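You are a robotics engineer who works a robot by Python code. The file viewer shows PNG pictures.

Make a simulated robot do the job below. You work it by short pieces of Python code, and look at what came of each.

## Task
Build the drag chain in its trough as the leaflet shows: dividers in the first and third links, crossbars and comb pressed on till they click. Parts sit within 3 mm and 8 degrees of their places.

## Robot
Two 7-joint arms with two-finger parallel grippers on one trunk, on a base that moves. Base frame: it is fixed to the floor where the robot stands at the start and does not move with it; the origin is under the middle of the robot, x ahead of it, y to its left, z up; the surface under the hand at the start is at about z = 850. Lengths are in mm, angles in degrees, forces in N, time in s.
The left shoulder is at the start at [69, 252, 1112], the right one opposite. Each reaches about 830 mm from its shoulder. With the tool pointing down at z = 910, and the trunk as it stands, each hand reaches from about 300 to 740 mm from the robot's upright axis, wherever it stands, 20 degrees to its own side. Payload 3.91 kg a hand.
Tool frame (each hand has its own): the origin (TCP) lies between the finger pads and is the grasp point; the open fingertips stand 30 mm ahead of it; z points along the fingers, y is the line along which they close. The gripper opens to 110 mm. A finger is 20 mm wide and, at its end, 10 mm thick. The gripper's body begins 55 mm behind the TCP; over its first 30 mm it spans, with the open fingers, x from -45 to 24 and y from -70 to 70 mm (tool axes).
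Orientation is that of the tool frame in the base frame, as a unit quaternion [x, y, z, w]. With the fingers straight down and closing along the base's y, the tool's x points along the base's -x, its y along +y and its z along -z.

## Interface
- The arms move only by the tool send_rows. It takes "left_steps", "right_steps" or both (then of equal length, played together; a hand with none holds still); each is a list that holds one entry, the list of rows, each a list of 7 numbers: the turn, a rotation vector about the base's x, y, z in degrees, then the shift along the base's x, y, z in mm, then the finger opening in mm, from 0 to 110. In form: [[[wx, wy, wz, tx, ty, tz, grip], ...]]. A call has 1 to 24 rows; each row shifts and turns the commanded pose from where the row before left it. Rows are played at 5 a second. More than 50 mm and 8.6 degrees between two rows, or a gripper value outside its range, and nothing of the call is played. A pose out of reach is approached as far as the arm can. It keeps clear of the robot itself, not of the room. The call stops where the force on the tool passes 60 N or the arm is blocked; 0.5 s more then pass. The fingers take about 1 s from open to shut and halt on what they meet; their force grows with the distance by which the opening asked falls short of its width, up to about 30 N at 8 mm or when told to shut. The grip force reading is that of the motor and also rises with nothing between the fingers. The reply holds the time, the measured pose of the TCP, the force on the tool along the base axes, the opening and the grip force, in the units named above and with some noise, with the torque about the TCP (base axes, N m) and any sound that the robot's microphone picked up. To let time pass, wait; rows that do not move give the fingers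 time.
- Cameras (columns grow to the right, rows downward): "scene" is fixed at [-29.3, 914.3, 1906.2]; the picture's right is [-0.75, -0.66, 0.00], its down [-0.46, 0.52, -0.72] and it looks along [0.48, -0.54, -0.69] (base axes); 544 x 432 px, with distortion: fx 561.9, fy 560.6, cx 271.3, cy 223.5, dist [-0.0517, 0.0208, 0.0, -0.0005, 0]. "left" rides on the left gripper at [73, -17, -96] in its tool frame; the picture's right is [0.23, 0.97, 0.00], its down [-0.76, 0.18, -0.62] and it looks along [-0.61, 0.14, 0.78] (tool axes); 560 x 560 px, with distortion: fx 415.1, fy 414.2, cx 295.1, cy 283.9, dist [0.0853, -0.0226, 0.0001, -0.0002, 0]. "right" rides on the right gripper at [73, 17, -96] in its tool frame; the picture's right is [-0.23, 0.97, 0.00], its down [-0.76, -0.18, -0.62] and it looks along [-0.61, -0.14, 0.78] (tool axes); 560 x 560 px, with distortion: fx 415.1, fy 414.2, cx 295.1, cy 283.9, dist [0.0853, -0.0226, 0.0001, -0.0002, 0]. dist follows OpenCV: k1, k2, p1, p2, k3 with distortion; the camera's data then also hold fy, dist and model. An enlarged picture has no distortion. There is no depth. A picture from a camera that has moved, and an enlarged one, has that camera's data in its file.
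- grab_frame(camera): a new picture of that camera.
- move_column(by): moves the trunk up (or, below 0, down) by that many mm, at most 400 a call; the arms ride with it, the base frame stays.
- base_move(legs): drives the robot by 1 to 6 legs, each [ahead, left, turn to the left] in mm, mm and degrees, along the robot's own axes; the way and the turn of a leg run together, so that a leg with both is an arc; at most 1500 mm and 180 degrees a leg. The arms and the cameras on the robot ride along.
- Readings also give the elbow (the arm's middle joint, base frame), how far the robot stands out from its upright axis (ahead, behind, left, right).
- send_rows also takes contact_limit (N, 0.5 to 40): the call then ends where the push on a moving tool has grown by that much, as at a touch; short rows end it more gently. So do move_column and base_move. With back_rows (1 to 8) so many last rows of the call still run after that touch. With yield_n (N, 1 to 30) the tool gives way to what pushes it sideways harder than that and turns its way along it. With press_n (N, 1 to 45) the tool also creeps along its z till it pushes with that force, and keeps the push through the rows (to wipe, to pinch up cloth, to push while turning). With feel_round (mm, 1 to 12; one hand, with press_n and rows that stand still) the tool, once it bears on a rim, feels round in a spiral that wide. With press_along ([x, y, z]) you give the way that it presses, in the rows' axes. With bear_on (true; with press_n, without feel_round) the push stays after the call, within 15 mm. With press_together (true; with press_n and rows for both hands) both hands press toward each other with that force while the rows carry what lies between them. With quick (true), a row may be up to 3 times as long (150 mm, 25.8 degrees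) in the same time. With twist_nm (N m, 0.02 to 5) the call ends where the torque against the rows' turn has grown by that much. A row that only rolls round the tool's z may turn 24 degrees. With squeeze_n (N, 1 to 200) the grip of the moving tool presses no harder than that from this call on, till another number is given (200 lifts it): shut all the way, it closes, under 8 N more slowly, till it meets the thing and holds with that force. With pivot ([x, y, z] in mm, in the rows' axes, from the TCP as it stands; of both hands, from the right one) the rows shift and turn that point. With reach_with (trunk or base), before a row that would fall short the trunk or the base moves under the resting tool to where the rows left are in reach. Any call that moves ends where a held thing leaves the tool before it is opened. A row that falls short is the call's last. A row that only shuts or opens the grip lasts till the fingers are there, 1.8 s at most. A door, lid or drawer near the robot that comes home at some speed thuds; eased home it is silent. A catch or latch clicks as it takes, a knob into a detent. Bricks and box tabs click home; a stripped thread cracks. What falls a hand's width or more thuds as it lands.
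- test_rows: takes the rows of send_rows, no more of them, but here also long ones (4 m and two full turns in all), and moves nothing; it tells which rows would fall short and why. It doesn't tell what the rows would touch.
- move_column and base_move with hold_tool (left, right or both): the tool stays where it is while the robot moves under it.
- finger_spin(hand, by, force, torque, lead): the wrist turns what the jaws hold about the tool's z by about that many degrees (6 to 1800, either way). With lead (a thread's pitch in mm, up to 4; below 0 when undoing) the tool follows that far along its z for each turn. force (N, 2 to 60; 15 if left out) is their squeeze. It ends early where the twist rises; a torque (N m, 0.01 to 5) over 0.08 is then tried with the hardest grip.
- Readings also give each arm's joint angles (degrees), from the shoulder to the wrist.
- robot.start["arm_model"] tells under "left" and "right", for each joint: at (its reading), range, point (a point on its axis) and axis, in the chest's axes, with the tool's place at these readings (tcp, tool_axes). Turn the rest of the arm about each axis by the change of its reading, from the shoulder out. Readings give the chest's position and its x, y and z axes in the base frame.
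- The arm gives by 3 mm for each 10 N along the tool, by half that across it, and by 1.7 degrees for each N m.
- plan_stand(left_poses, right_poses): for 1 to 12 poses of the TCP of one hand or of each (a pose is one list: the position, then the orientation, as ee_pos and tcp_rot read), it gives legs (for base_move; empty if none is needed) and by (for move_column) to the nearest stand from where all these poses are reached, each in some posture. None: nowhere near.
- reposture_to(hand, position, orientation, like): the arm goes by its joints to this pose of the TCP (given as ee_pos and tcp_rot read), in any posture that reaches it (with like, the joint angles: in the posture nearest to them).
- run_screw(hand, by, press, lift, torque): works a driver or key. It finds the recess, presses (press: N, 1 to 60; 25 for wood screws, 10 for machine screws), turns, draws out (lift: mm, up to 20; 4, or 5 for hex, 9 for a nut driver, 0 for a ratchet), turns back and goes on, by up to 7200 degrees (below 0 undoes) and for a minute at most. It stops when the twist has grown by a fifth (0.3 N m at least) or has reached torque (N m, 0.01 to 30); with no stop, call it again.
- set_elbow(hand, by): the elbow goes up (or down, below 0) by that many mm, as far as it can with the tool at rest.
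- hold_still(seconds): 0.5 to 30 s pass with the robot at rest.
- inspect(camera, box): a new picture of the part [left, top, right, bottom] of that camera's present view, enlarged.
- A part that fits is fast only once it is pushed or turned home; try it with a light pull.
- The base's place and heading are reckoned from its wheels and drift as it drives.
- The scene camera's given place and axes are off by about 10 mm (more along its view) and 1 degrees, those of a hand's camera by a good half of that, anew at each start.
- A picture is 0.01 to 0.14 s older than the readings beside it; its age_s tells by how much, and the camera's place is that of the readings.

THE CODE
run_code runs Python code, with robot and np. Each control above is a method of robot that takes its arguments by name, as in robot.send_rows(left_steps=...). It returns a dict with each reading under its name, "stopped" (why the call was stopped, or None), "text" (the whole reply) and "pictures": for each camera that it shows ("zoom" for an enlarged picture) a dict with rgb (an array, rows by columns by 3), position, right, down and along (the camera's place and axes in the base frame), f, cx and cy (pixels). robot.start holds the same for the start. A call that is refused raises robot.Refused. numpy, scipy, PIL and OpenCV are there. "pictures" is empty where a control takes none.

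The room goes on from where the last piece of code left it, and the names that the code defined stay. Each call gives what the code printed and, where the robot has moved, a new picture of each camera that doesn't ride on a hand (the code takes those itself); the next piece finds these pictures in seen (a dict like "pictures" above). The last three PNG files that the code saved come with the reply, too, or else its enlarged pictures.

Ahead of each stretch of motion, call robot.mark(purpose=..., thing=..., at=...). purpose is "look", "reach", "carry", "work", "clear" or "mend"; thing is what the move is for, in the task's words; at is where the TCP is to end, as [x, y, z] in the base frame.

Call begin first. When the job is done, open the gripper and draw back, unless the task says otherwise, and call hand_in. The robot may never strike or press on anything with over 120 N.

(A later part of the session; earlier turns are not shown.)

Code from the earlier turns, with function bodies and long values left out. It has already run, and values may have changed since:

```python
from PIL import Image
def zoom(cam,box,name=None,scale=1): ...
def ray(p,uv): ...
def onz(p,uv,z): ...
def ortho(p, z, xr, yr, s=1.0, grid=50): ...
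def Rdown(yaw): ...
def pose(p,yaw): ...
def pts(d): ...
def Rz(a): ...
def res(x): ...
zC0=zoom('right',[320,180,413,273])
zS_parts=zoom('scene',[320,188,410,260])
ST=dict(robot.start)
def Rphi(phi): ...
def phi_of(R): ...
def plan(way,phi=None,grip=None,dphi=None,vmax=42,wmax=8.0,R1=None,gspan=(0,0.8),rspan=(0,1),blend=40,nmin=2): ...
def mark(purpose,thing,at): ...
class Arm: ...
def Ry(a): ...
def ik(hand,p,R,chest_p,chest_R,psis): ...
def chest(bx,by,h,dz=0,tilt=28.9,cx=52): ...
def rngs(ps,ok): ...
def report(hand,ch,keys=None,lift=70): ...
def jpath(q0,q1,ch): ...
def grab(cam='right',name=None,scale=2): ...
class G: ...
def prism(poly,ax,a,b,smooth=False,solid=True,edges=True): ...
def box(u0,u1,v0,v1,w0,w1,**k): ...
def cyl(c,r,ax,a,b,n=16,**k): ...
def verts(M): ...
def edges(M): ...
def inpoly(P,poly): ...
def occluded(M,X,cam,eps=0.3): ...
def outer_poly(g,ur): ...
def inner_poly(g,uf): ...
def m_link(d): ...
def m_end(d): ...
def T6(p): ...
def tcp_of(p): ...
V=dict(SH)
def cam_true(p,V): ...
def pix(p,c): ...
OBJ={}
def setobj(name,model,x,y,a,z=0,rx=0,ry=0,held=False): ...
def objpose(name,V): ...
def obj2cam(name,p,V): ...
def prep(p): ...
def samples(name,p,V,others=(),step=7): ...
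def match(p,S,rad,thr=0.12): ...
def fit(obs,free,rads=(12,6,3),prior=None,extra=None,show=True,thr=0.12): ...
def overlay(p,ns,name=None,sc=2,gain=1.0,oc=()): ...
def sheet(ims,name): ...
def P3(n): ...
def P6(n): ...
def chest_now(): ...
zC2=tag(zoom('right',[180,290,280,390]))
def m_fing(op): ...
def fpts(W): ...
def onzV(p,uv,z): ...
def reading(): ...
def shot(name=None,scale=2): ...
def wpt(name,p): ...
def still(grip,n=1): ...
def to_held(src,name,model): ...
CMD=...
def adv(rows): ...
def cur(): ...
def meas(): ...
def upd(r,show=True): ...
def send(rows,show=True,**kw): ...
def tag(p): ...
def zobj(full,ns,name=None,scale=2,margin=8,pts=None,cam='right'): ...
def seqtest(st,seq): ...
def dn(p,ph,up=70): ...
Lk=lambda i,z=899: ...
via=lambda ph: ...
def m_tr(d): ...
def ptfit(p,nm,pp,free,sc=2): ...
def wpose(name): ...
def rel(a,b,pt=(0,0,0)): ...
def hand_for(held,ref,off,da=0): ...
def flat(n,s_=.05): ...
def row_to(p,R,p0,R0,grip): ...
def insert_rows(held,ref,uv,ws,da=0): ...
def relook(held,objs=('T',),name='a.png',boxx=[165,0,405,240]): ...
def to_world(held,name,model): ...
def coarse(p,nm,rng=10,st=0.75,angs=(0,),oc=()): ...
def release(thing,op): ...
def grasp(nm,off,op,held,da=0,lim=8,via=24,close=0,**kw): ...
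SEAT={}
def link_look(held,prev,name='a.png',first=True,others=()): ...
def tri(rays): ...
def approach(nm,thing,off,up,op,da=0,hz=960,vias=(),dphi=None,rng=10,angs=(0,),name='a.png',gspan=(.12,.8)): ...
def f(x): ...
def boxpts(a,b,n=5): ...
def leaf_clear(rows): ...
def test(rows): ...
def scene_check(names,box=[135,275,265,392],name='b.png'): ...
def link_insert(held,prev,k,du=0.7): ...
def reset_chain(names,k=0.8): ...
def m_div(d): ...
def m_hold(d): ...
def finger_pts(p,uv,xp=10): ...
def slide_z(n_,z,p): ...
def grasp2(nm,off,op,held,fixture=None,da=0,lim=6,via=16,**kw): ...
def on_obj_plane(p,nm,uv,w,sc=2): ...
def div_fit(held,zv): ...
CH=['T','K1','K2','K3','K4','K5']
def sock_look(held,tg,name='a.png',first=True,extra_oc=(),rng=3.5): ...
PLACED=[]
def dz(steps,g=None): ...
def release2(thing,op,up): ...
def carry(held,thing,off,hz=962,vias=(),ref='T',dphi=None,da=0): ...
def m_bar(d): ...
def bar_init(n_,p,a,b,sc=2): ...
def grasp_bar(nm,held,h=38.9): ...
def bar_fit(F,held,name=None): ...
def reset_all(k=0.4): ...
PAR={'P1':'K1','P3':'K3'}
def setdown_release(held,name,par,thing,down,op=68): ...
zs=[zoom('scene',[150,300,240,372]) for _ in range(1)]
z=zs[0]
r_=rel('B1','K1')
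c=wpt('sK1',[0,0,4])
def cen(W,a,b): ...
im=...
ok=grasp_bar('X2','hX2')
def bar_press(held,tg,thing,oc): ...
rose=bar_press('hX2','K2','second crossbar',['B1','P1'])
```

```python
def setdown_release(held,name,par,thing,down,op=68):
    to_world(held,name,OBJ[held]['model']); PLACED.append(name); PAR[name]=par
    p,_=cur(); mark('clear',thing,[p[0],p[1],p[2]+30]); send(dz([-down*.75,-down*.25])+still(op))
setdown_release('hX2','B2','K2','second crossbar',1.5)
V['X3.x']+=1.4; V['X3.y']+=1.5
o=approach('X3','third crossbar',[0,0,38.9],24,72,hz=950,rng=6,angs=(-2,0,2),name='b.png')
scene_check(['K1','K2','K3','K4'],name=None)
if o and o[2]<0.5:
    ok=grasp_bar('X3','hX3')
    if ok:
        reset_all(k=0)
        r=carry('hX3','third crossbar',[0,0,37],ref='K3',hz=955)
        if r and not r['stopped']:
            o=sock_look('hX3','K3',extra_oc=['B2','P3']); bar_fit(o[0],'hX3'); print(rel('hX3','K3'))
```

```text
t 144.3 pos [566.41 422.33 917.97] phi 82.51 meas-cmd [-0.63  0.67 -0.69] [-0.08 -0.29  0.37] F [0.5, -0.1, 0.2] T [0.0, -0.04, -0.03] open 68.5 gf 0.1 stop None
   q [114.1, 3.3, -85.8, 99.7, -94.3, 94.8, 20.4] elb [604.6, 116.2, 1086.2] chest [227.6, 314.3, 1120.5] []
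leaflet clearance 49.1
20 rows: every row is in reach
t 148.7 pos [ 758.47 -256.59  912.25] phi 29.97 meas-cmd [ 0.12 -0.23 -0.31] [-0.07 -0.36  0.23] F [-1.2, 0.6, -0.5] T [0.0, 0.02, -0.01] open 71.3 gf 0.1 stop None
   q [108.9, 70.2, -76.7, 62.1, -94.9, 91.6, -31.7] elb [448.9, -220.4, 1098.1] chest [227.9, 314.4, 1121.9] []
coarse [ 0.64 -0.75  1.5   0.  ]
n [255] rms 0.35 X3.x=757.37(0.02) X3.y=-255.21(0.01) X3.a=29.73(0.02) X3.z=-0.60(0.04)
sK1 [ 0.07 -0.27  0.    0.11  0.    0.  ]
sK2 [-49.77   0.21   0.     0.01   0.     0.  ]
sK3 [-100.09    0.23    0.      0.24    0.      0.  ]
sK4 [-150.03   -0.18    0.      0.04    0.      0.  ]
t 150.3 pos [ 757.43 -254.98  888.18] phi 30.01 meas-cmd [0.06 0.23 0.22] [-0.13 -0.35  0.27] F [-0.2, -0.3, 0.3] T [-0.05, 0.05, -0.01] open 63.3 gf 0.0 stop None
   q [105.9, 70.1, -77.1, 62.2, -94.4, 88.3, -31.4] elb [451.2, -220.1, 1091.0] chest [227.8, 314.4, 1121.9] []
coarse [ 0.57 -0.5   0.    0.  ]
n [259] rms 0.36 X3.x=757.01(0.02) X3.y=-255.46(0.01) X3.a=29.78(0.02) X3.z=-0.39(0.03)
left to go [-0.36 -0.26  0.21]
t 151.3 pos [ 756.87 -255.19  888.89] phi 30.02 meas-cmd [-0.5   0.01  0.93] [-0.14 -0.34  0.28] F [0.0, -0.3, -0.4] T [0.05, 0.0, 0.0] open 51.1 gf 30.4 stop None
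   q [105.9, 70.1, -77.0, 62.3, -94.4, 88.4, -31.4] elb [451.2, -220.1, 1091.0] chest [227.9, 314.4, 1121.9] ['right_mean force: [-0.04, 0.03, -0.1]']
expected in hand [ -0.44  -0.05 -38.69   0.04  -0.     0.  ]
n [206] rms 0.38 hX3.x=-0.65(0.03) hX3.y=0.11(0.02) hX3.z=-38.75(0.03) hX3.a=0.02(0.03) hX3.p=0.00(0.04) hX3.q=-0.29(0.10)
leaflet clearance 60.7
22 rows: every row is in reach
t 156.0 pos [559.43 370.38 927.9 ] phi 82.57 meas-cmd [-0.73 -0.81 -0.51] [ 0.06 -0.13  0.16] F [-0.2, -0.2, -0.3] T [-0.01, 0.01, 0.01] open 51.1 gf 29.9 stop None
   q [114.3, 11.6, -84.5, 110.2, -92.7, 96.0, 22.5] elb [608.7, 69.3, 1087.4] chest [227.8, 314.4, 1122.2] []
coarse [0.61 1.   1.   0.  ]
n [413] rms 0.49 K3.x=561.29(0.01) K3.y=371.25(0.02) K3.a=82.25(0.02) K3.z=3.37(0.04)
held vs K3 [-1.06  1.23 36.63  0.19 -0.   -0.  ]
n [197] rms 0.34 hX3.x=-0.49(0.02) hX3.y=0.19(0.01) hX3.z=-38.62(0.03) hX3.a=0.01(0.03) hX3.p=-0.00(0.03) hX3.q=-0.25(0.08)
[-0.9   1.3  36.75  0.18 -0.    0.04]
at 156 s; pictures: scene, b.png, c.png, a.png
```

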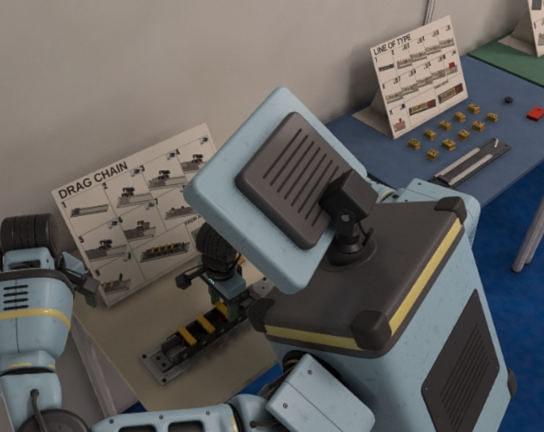

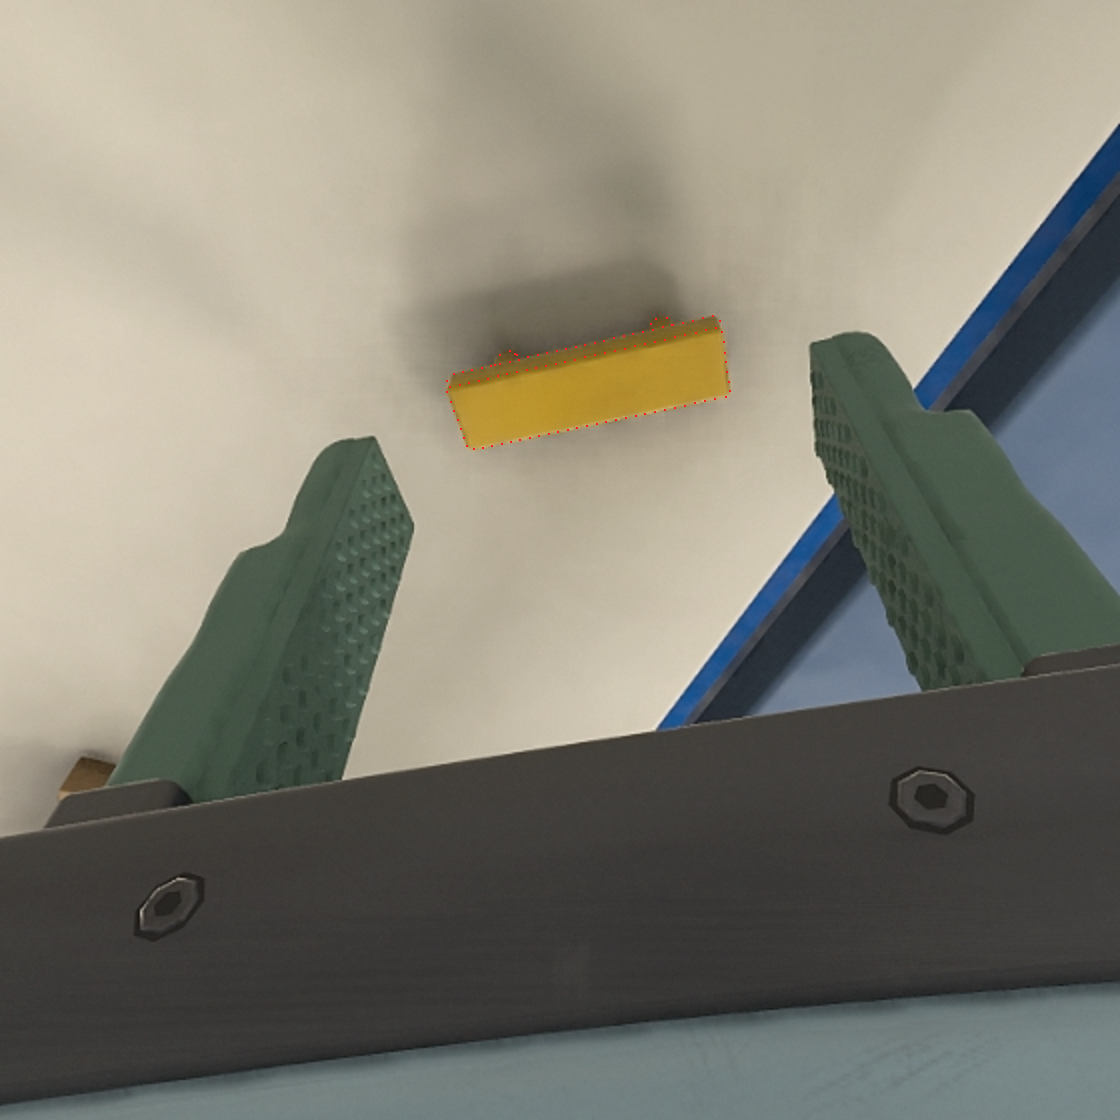

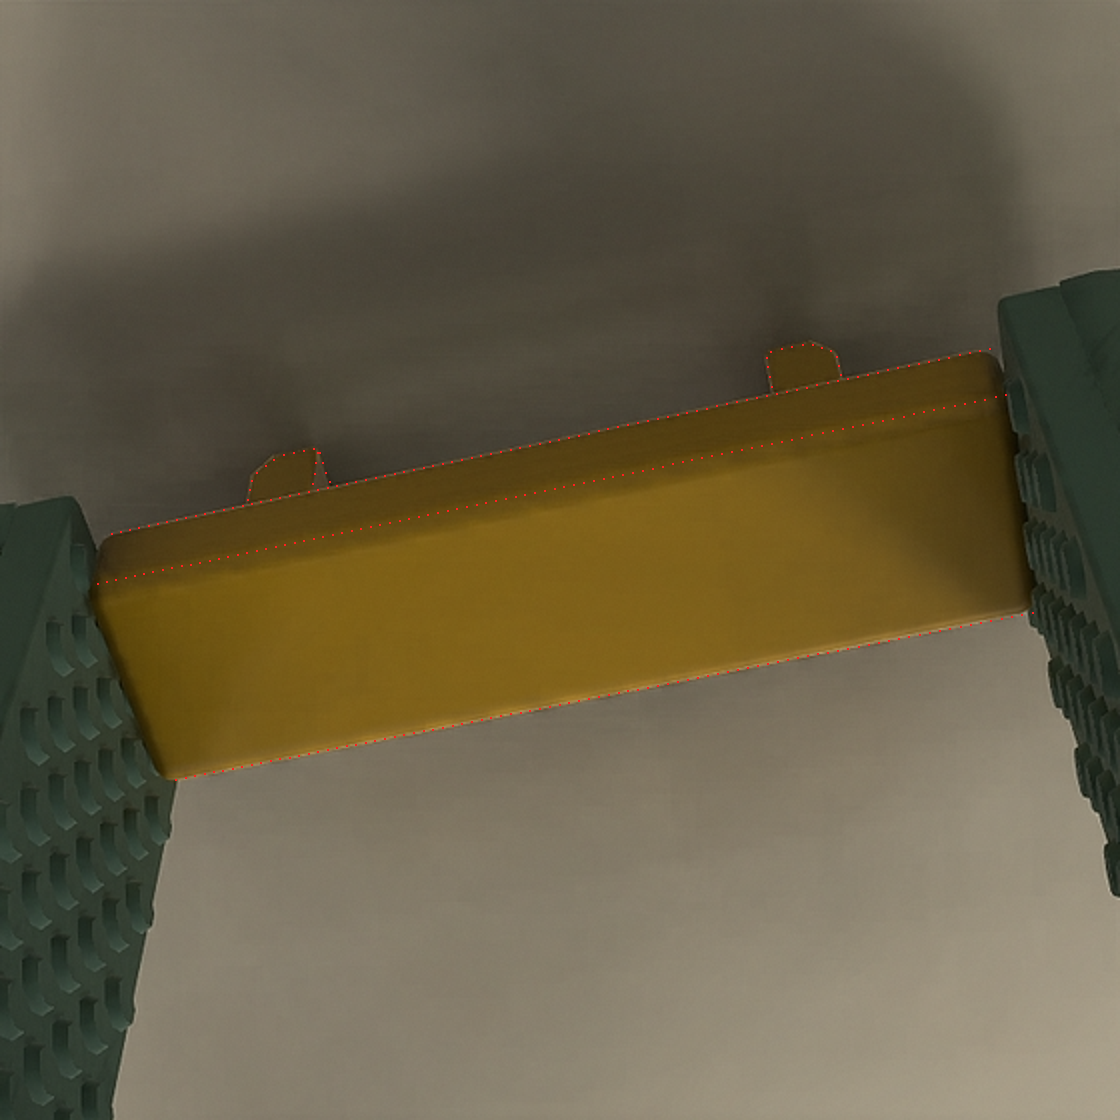

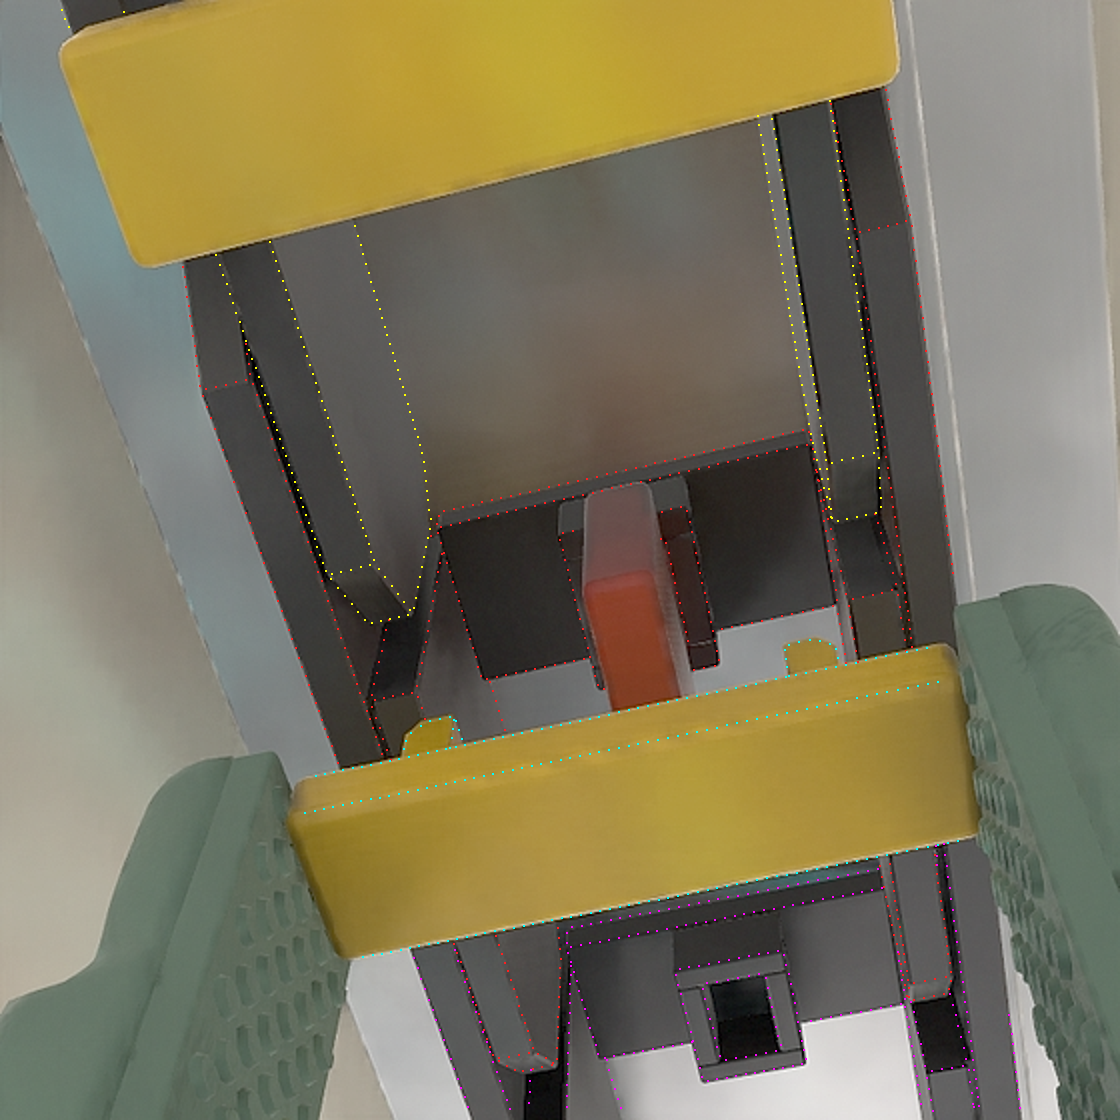

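```python
rose=bar_press('hX3','K3','third crossbar',['B2','P3']); print(rose)
```

```text
t 158.0 pos [560.11 371.46 917.9 ] phi 82.64 meas-cmd [-1.22 -0.57  3.94] [ 0.32 -0.28  0.34] F [-1.6, -0.5, 11.8] T [0.01, -0.06, 0.0] open 51.1 gf 30.3 stop None
   q [113.3, 11.8, -85.4, 110.0, -94.1, 95.1, 22.1] elb [608.7, 68.4, 1082.1] chest [226.9, 313.2, 1122.8] ['heard: snap']
HEARD snap
coarse [0.6 0.  0.5 0. ]
n [372] rms 0.51 K3.x=561.01(0.01) K3.y=371.17(0.02) K3.a=82.07(0.02) K3.z=-1.28(0.04)
held vs K3 [ 0.24 -0.01 26.96  0.23  0.   -0.  ]
n [218] rms 0.41 hX3.x=-0.43(0.03) hX3.y=0.18(0.02) hX3.z=-38.54(0.04) hX3.a=0.12(0.03) hX3.p=0.00(0.04) hX3.q=-0.14(0.09)
pressed [ 0.3  -0.02 27.05  0.33  0.    0.11]
t 159.1 pos [560.68 371.37 919.65] phi 82.49 meas-cmd [-0.65 -0.66 -0.35] [-0.   -0.07  0.19] F [-0.1, -0.1, -0.4] T [-0.02, -0.01, 0.02] open 51.1 gf 30.0 stop None
   q [113.4, 11.7, -85.3, 109.8, -93.8, 95.4, 22.1] elb [608.3, 69.4, 1083.5] chest [228.7, 314.1, 1122.3] []
coarse [0.6 0.  0.  0. ]
n [384] rms 0.51 K3.x=561.03(0.01) K3.y=371.16(0.02) K3.a=82.09(0.02) K3.z=4.77(0.04)
held vs K3 [ 0.3   0.   27.04  0.31  0.    0.11]
n [219] rms 0.41 hX3.x=-0.41(0.03) hX3.y=0.18(0.02) hX3.z=-38.47(0.04) hX3.a=0.12(0.03) hX3.p=0.00(0.04) hX3.q=-0.01(0.09)
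pulled [ 0.32 -0.   27.11  0.32  0.    0.24] hand rose 1.7552431375235074
1.7552431375235074
at 159 s; pictures: scene, a.png
```

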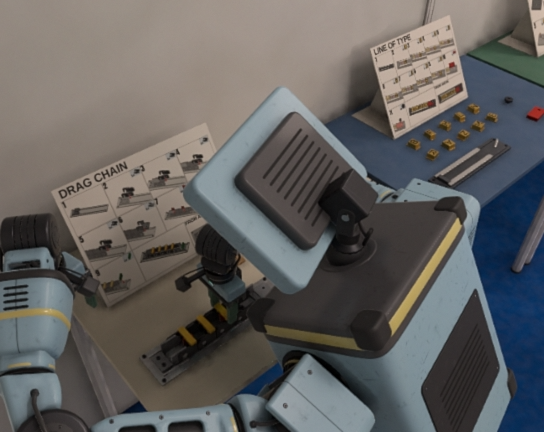

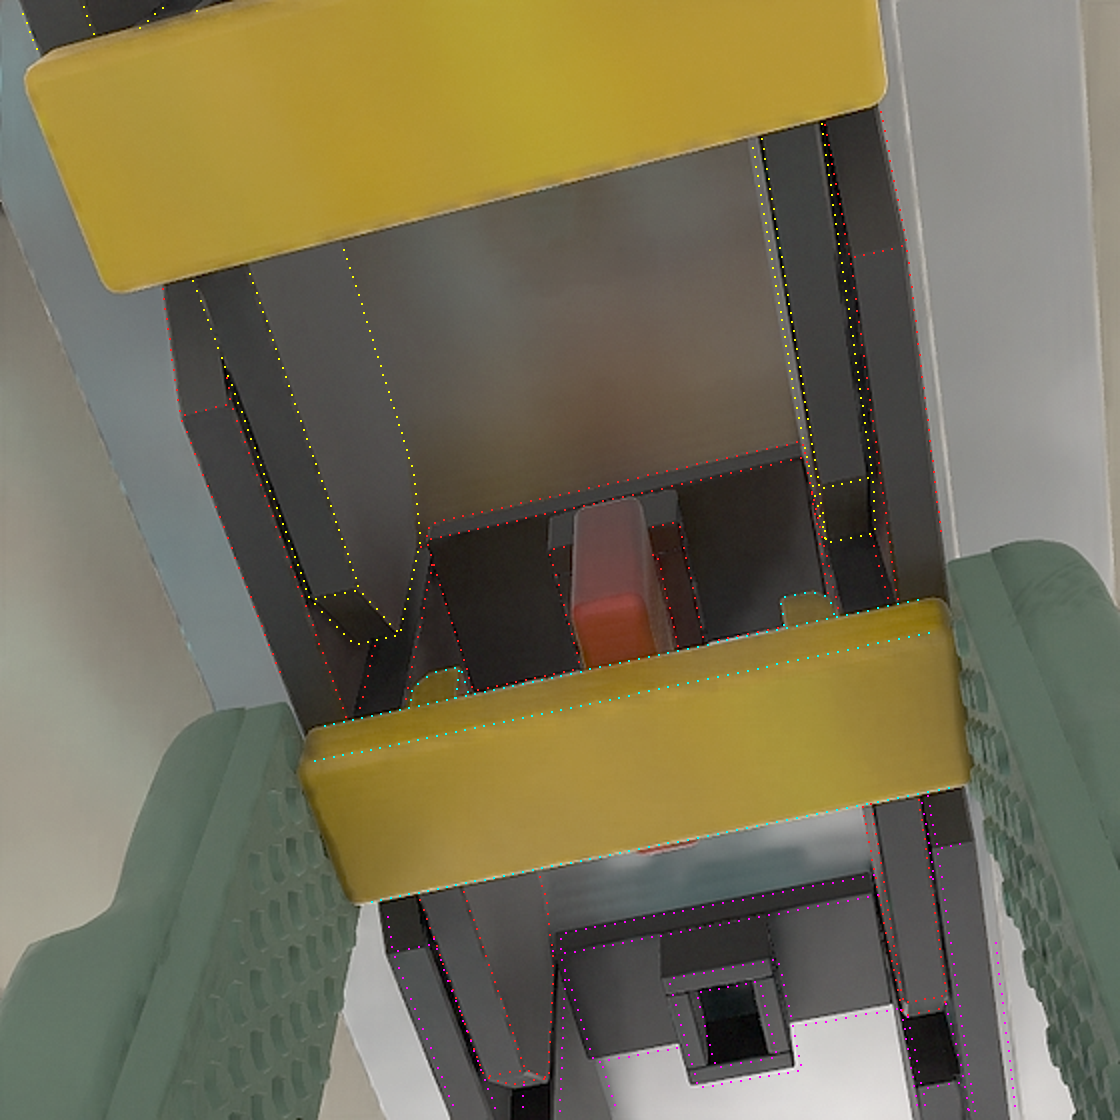

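```python
setdown_release('hX3','B3','K3','third crossbar',1.6)
o=approach('X4','fourth crossbar',[0,0,38.9],24,72,hz=950,rng=6,angs=(-2,0,2),name='b.png',vias=[[665,60,950]])
scene_check(['K1','K2','K3','K4'],name=None)
if o and o[2]<0.5:
    ok=grasp_bar('X4','hX4')
    if ok:
        reset_all(k=0)
        r=carry('hX4','fourth crossbar',[0.5,0,37],ref='K4',hz=955,vias=[[665,60,955]])
        if r and not r['stopped']:
            o=sock_look('hX4','K4',extra_oc=['B3','P3']); bar_fit(o[0],'hX4'); print(rel('hX4','K4'))
```

```text
t 160.0 pos [561.26 371.16 917.66] phi 82.53 meas-cmd [-0.07 -0.87 -0.75] [ 0.08 -0.16  0.23] F [0.4, 1.1, 0.3] T [-0.04, 0.0, 0.01] open 68.4 gf 0.0 stop None
   q [113.3, 11.7, -85.5, 109.9, -94.0, 95.2, 22.1] elb [606.3, 68.9, 1083.9] chest [228.7, 314.1, 1122.3] []
leaflet clearance 35.9
18 rows: every row is in reach
t 164.0 pos [ 835.73 -154.54  913.  ] phi 58.17 meas-cmd [-2.44  0.12  0.43] [-0.04 -0.4   0.21] F [0.2, 0.1, 0.1] T [0.01, 0.0, 0.0] open 71.4 gf 0.1 stop None
   q [112.0, 53.2, -77.8, 52.3, -97.4, 92.4, -52.8] elb [526.7, -155.7, 1088.5] chest [228.6, 314.4, 1120.4] []
coarse [0.59 1.5  0.75 0.  ]
n [247] rms 0.35 X4.x=839.29(0.01) X4.y=-154.56(0.01) X4.a=58.54(0.02) X4.z=-0.69(0.04)
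sK1 [ 0.16 -0.17  0.    0.1   0.    0.  ]
sK2 [-50.14   0.13   0.     0.21   0.     0.  ]
sK3 [-100.39   -0.13    0.      0.12    0.      0.  ]
sK4 [-150.22    0.15    0.      0.2     0.      0.  ]
t 165.5 pos [ 838.84 -156.13  887.34] phi 58.60 meas-cmd [-0.45 -1.57 -0.54] [-0.04 -0.35  0.06] F [0.5, -0.7, -0.1] T [0.0, 0.0, -0.06] open 63.2 gf 0.0 stop None
   q [109.5, 52.4, -77.9, 50.7, -97.4, 89.5, -54.1] elb [527.9, -148.1, 1082.8] chest [228.7, 314.3, 1120.4] []
coarse [ 0.55 -1.    1.5   0.  ]
n [223] rms 0.37 X4.x=838.63(0.01) X4.y=-152.64(0.01) X4.a=58.49(0.02) X4.z=0.39(0.03)
left to go [-0.66  1.92  1.09]
t 166.5 pos [ 838.32 -154.75  887.68] phi 58.65 meas-cmd [-0.97 -0.19 -1.06] [-0.02 -0.34  0.11] F [0.6, -0.5, -0.5] T [-0.01, 0.0, -0.02] open 51.4 gf 29.9 stop None
   q [109.6, 52.4, -77.9, 50.7, -97.5, 89.7, -54.1] elb [527.9, -148.1, 1082.8] chest [228.6, 314.4, 1120.4] []
expected in hand [  1.29   1.56 -38.68  -0.05   0.    -0.  ]
n [173] rms 0.30 hX4.x=1.18(0.02) hX4.y=0.92(0.02) hX4.z=-38.78(0.03) hX4.a=0.20(0.02) hX4.p=0.01(0.03) hX4.q=-0.21(0.07)
leaflet clearance 38.2
20 rows: every row is in reach
t 170.8 pos [553.35 319.64 928.27] phi 82.37 meas-cmd [-0.69 -0.4  -0.18] [ 0.35 -0.46  0.18] F [0.0, -1.5, -0.1] T [-0.02, 0.01, -0.03] open 51.4 gf 29.7 stop None
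   q [113.9, 20.5, -83.9, 119.5, -92.4, 96.2, 23.1] elb [605.9, 17.0, 1087.0] chest [228.5, 314.4, 1120.8] []
coarse [0.6 0.5 1.  0. ]
n [451] rms 0.53 K4.x=553.75(0.01) K4.y=321.55(0.02) K4.a=82.17(0.02) K4.z=3.09(0.04)
held vs K4 [-0.42  0.41 36.91  0.23  0.    0.  ]
n [226] rms 0.39 hX4.x=1.15(0.02) hX4.y=0.16(0.01) hX4.z=-38.75(0.03) hX4.a=0.20(0.03) hX4.p=-0.00(0.04) hX4.q=-0.30(0.09)
[-0.45 -0.35 36.95  0.23 -0.01 -0.09]
at 171 s; pictures: scene, b.png, c.png, a.png
```

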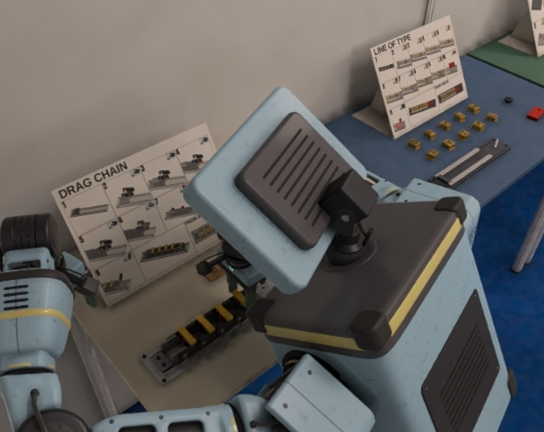

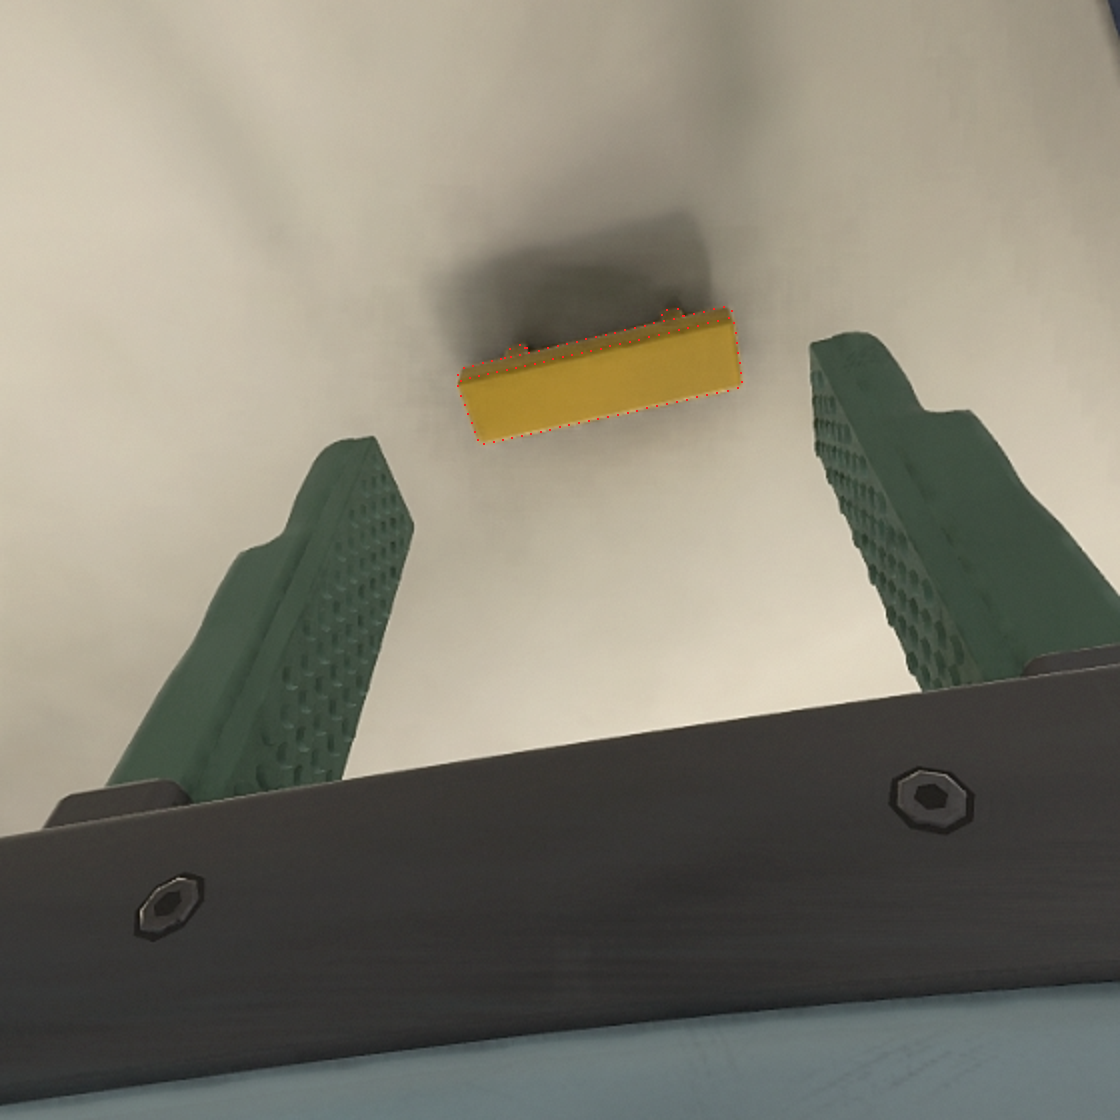

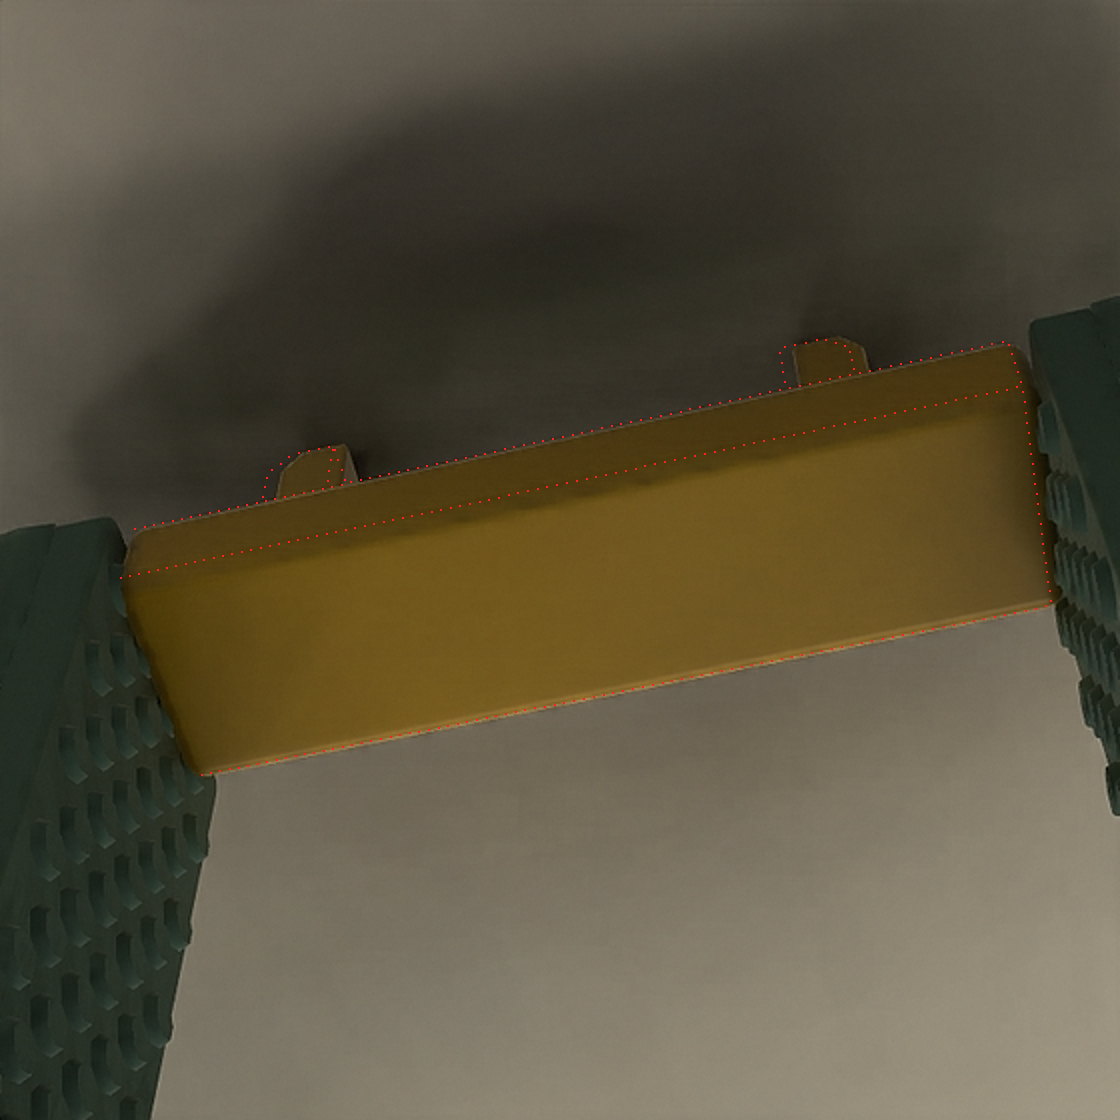

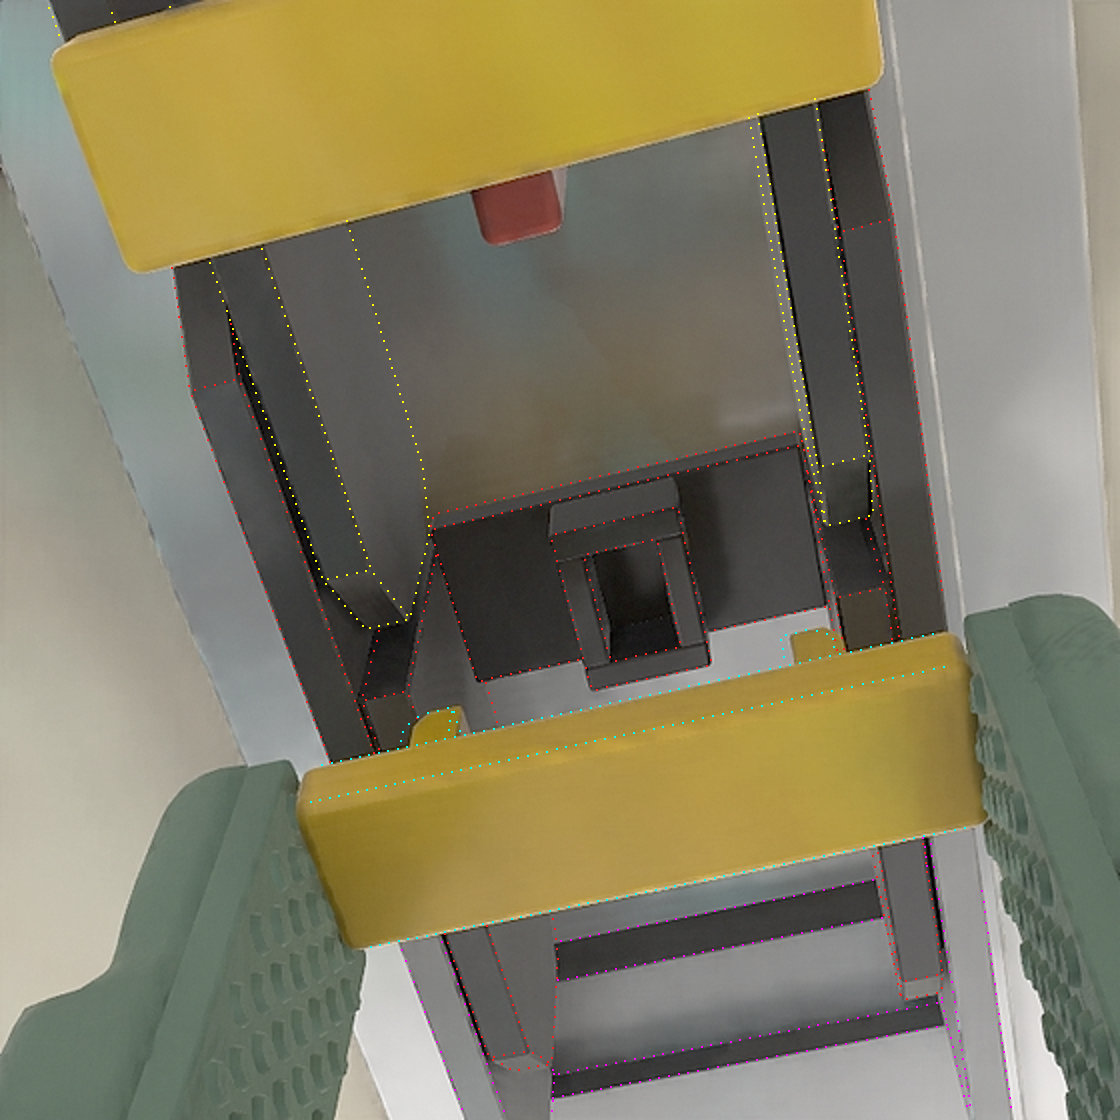

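```python
rose=bar_press('hX4','K4','fourth crossbar',['B3','P3']); print(rose)
V.update(c_u=5.8,c_v=22,c_b=10,c_h=22,c_t=6,g_u=20,g_v=32,g_h=10)
CS=['c_u','c_v','c_b','c_h','c_t']; GS=['g_u','g_v','g_h']
def m_comb(d):
    g=G(d); pit=(2*g.c_v-g.c_t)/3; P=[(g.c_v,0),(-g.c_v,0)]
    for i in range(4):
        a=-g.c_v+i*pit; b=a+g.c_t
        P+=([(a,g.c_b)] if i else [])+[(a,g.c_h),(b,g.c_h)]+([(b,g.c_b)] if i<3 else [])
    return [prism(P,0,-g.c_u,g.c_u)]
def m_cb(d):
    g=G(d); return [box(-g.g_u,g.g_u,-g.g_v,g.g_v,0,g.g_h)]
def m_cg(d):
    M=m_comb(d); M[0]['V'][:,2]+=d['g_h']; return M+m_cb(d)
c=onzV(zC0,np.array([[340,327],[762,290],[744,822],[349,853]])/2,859.7); print(c); c=c.mean(0)
setobj('CG',m_cg,c[0],c[1],82.3); fit([(zC0,['CG'])],P3('CG'),rads=(10,5))
for n_ in ('CG2','CG3'): setobj(n_,m_cg,V['CG.x'],V['CG.y'],V['CG.a'])
fit([(zC0,['CG']),(zC2,['CG2']),(zS_parts,['CG3'])],P3('CG')+P3('CG2')+P3('CG3')+CS+GS,rads=(8,5,3),prior={k:(V[k],.5) for k in CS+GS})
sheet([overlay(zC0,['CG'],sc=1.2),overlay(zC2,['CG2'],sc=1.2),overlay(zS_parts,['CG3'],sc=3).crop((400,50,950,520))],'b.png')
```

```text
t 172.8 pos [553.55 319.94 918.69] phi 82.40 meas-cmd [-0.32 -0.82  4.88] [ 0.29 -0.47  0.37] F [-0.6, -2.7, 12.2] T [0.07, -0.05, -0.01] open 51.4 gf 29.5 stop None
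   q [112.8, 20.4, -84.8, 119.3, -93.8, 95.6, 22.9] elb [602.7, 16.5, 1081.3] chest [227.5, 314.6, 1122.1] ['heard: snap']
HEARD snap
coarse [0.57 0.   0.   0.  ]
n [404] rms 0.53 K4.x=553.73(0.01) K4.y=321.45(0.02) K4.a=81.89(0.02) K4.z=-1.84(0.05)
held vs K4 [ 0.29 -0.07 27.23  0.34 -0.    0.  ]
n [238] rms 0.34 hX4.x=1.21(0.02) hX4.y=0.16(0.01) hX4.z=-38.65(0.03) hX4.a=0.22(0.02) hX4.p=0.00(0.03) hX4.q=-0.17(0.08)
pressed [ 0.34 -0.07 27.32  0.36  0.    0.13]
t 173.5 pos [553.32 319.84 919.29] phi 82.36 meas-cmd [-0.55 -0.92 -0.84] [ 0.14 -0.23  0.33] F [-0.3, 0.4, -0.1] T [0.04, 0.0, 0.0] open 51.4 gf 30.5 stop None
   q [112.9, 20.4, -84.7, 119.3, -93.5, 95.7, 22.9] elb [604.4, 19.6, 1080.8] chest [228.5, 314.1, 1121.3] []
coarse [0.55 0.   0.   0.  ]
n [400] rms 0.51 K4.x=553.77(0.01) K4.y=321.44(0.02) K4.a=81.97(0.02) K4.z=4.47(0.04)
held vs K4 [ 0.34 -0.03 27.33  0.28  0.    0.13]
n [238] rms 0.33 hX4.x=1.23(0.02) hX4.y=0.17(0.01) hX4.z=-38.58(0.03) hX4.a=0.22(0.02) hX4.p=-0.00(0.03) hX4.q=-0.08(0.08)
pulled [ 0.36 -0.02 27.4   0.28 -0.    0.22] hand rose 0.5971775119562608
0.5971775119562608
[[ 540.33 -187.4   859.7 ]
 [ 545.74 -148.15  859.7 ]
 [ 605.23 -156.17  859.7 ]
 [ 599.62 -195.76  859.7 ]]
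n [384] rms 0.51 CG.x=572.41(0.02) CG.y=-172.08(0.01) CG.a=82.37(0.04)
n [434, 446, 167] rms 0.38 CG.x=571.53(0.02) CG.y=-172.16(0.01) CG.a=82.27(0.03) CG2.x=571.97(0.02) CG2.y=-172.12(0.01) CG2.a=81.96(0.02) CG3.x=572.08(0.03) CG3.y=-172.69(0.04) CG3.a=82.10(0.10) c_u=5.79(0.01) c_v=21.90(0.02) c_b=9.50(0.14) c_h=21.72(0.02) c_t=5.83(0.02) g_u=19.91(0.01) g_v=30.07(0.01) g_h=11.66(0.02)
at 174 s; pictures: scene, a.png, b.png
```

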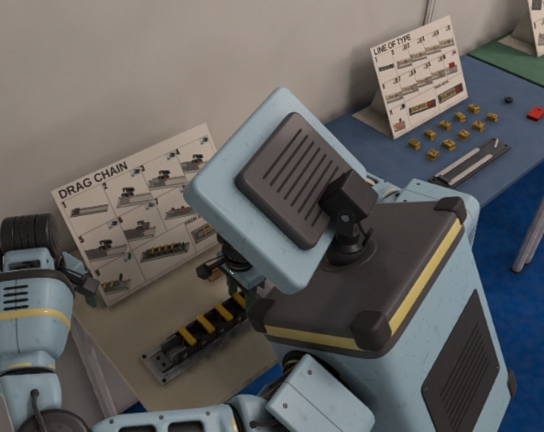

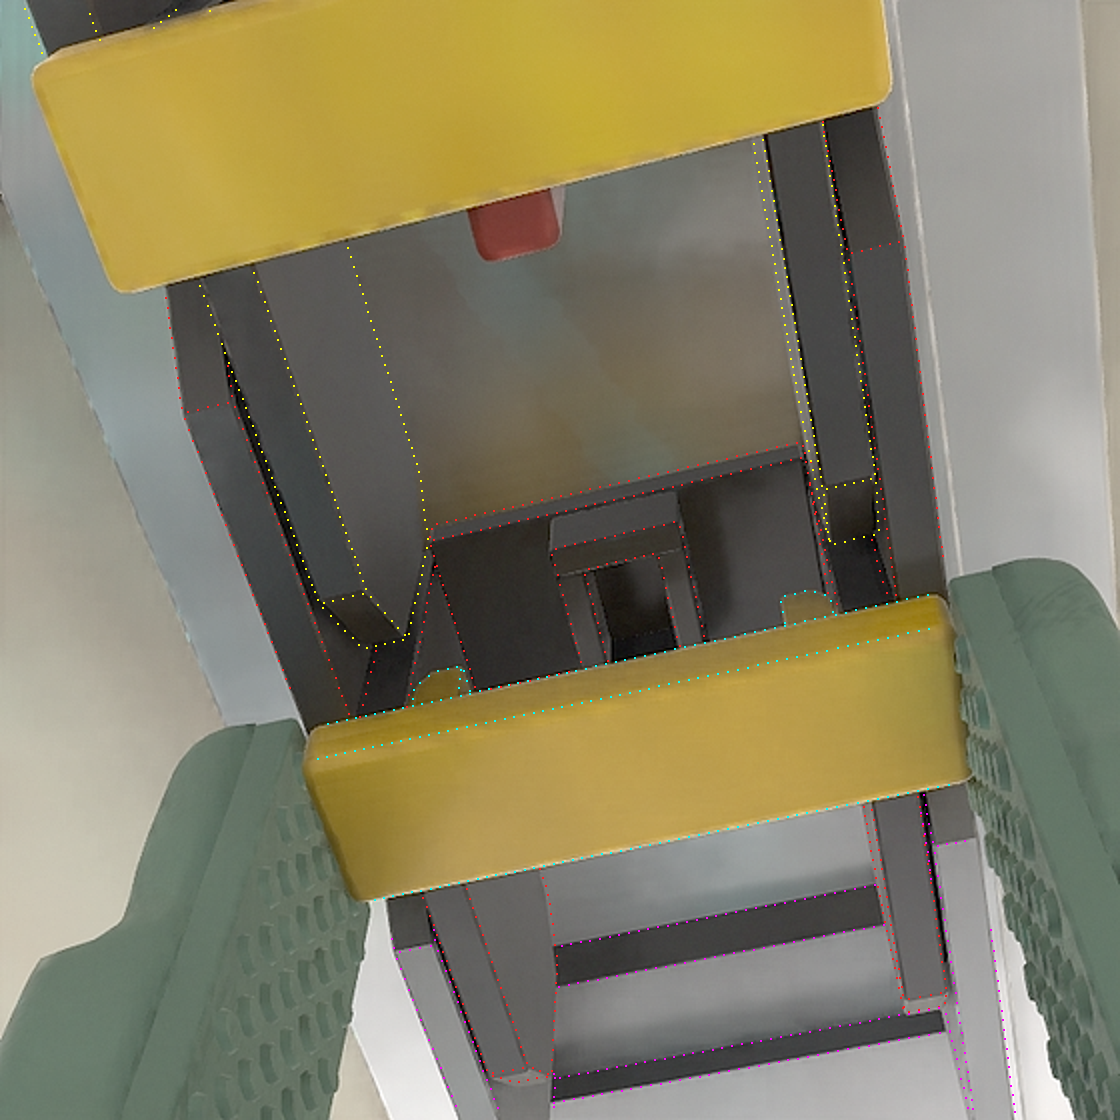

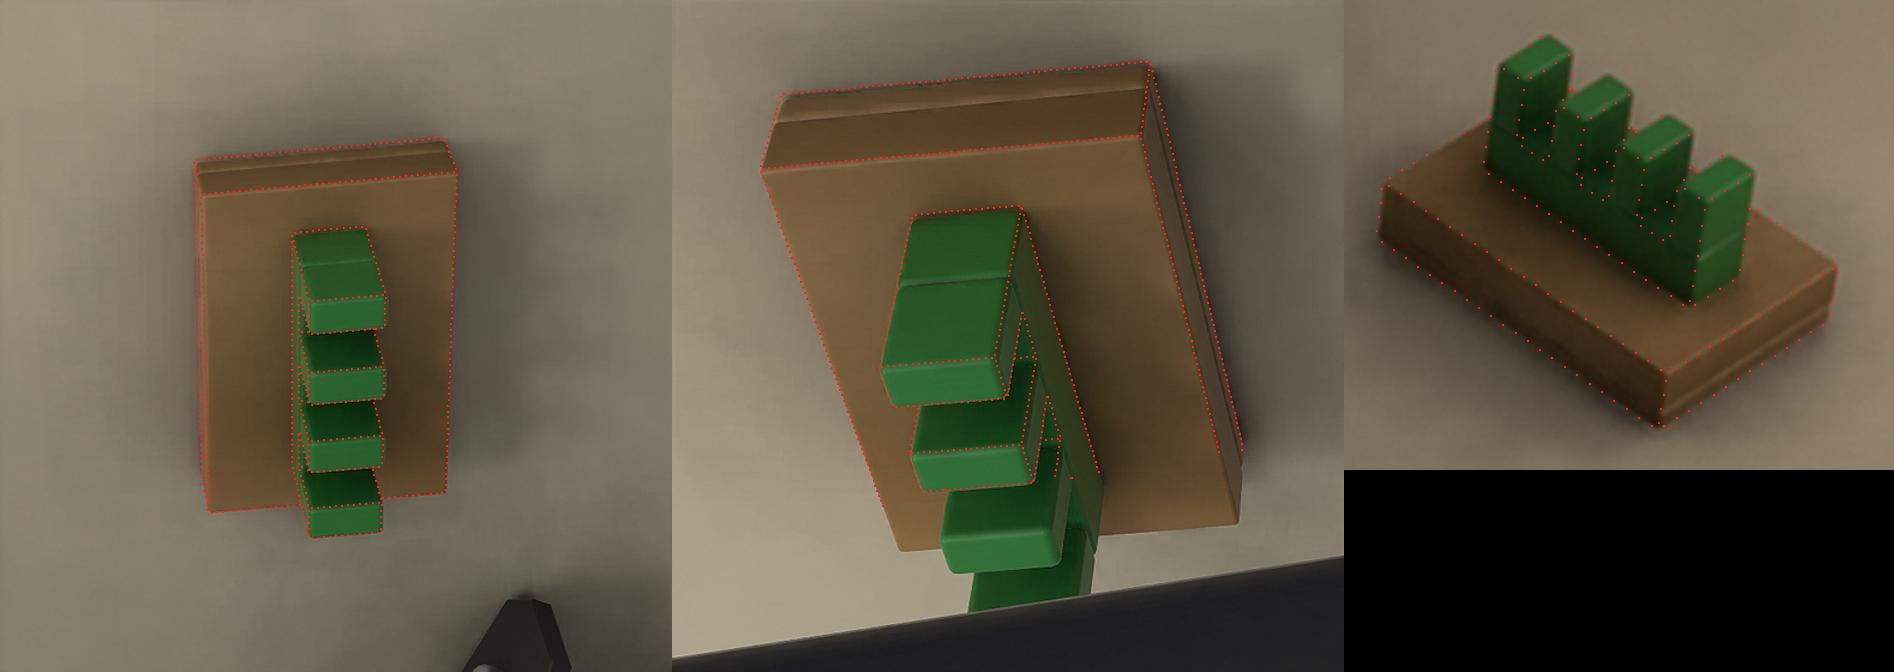

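```python
setdown_release('hX4','B4','K4','fourth crossbar',1.3)
V['CG.x'],V['CG.y']=570.3,-170.3
o=approach('CG','comb',[0,0,V['g_h']+37],32,64,hz=952,rng=5,name='a.png')
overlay(o[1],['CG'],'c.png')
scene_check(['K1','K2','K3','K4'])
```

```text
t 174.4 pos [551.56 320.57 918.15] phi 82.39 meas-cmd [-2.3  -0.19 -0.68] [ 0.13 -0.29  0.35] F [-0.2, -0.2, 0.8] T [0.0, 0.01, -0.02] open 68.2 gf 0.0 stop None
   q [112.8, 20.3, -84.8, 119.5, -93.7, 95.6, 23.2] elb [604.4, 19.6, 1080.8] chest [228.4, 314.0, 1121.4] []
leaflet clearance 133.2
15 rows: every row is in reach
t 177.9 pos [ 570.57 -171.86  929.71] phi 82.40 meas-cmd [ 0.27 -1.56 -0.62] [ 0.08 -0.3   0.13] F [-0.3, -0.6, 0.1] T [-0.01, -0.03, 0.03] open 65.6 gf 0.1 stop None
   q [108.7, 102.1, -80.1, 118.7, -88.2, 88.6, -58.8] elb [278.3, -266.9, 1121.3] chest [228.4, 314.0, 1121.4] []
coarse [ 0.56 -1.25  1.    0.  ]
n [612] rms 0.44 CG.x=568.85(0.01) CG.y=-169.31(0.02) CG.a=82.28(0.02) CG.z=-0.41(0.04)
sK1 [ 0.14 -0.24  0.    0.16  0.    0.  ]
sK2 [-50.17   0.03   0.     0.25   0.     0.  ]
sK3 [-100.41   -0.27    0.      0.11    0.      0.  ]
sK4 [-150.32    0.15    0.      0.22    0.      0.  ]
at 178 s; pictures: scene, a.png, c.png, b.png
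```

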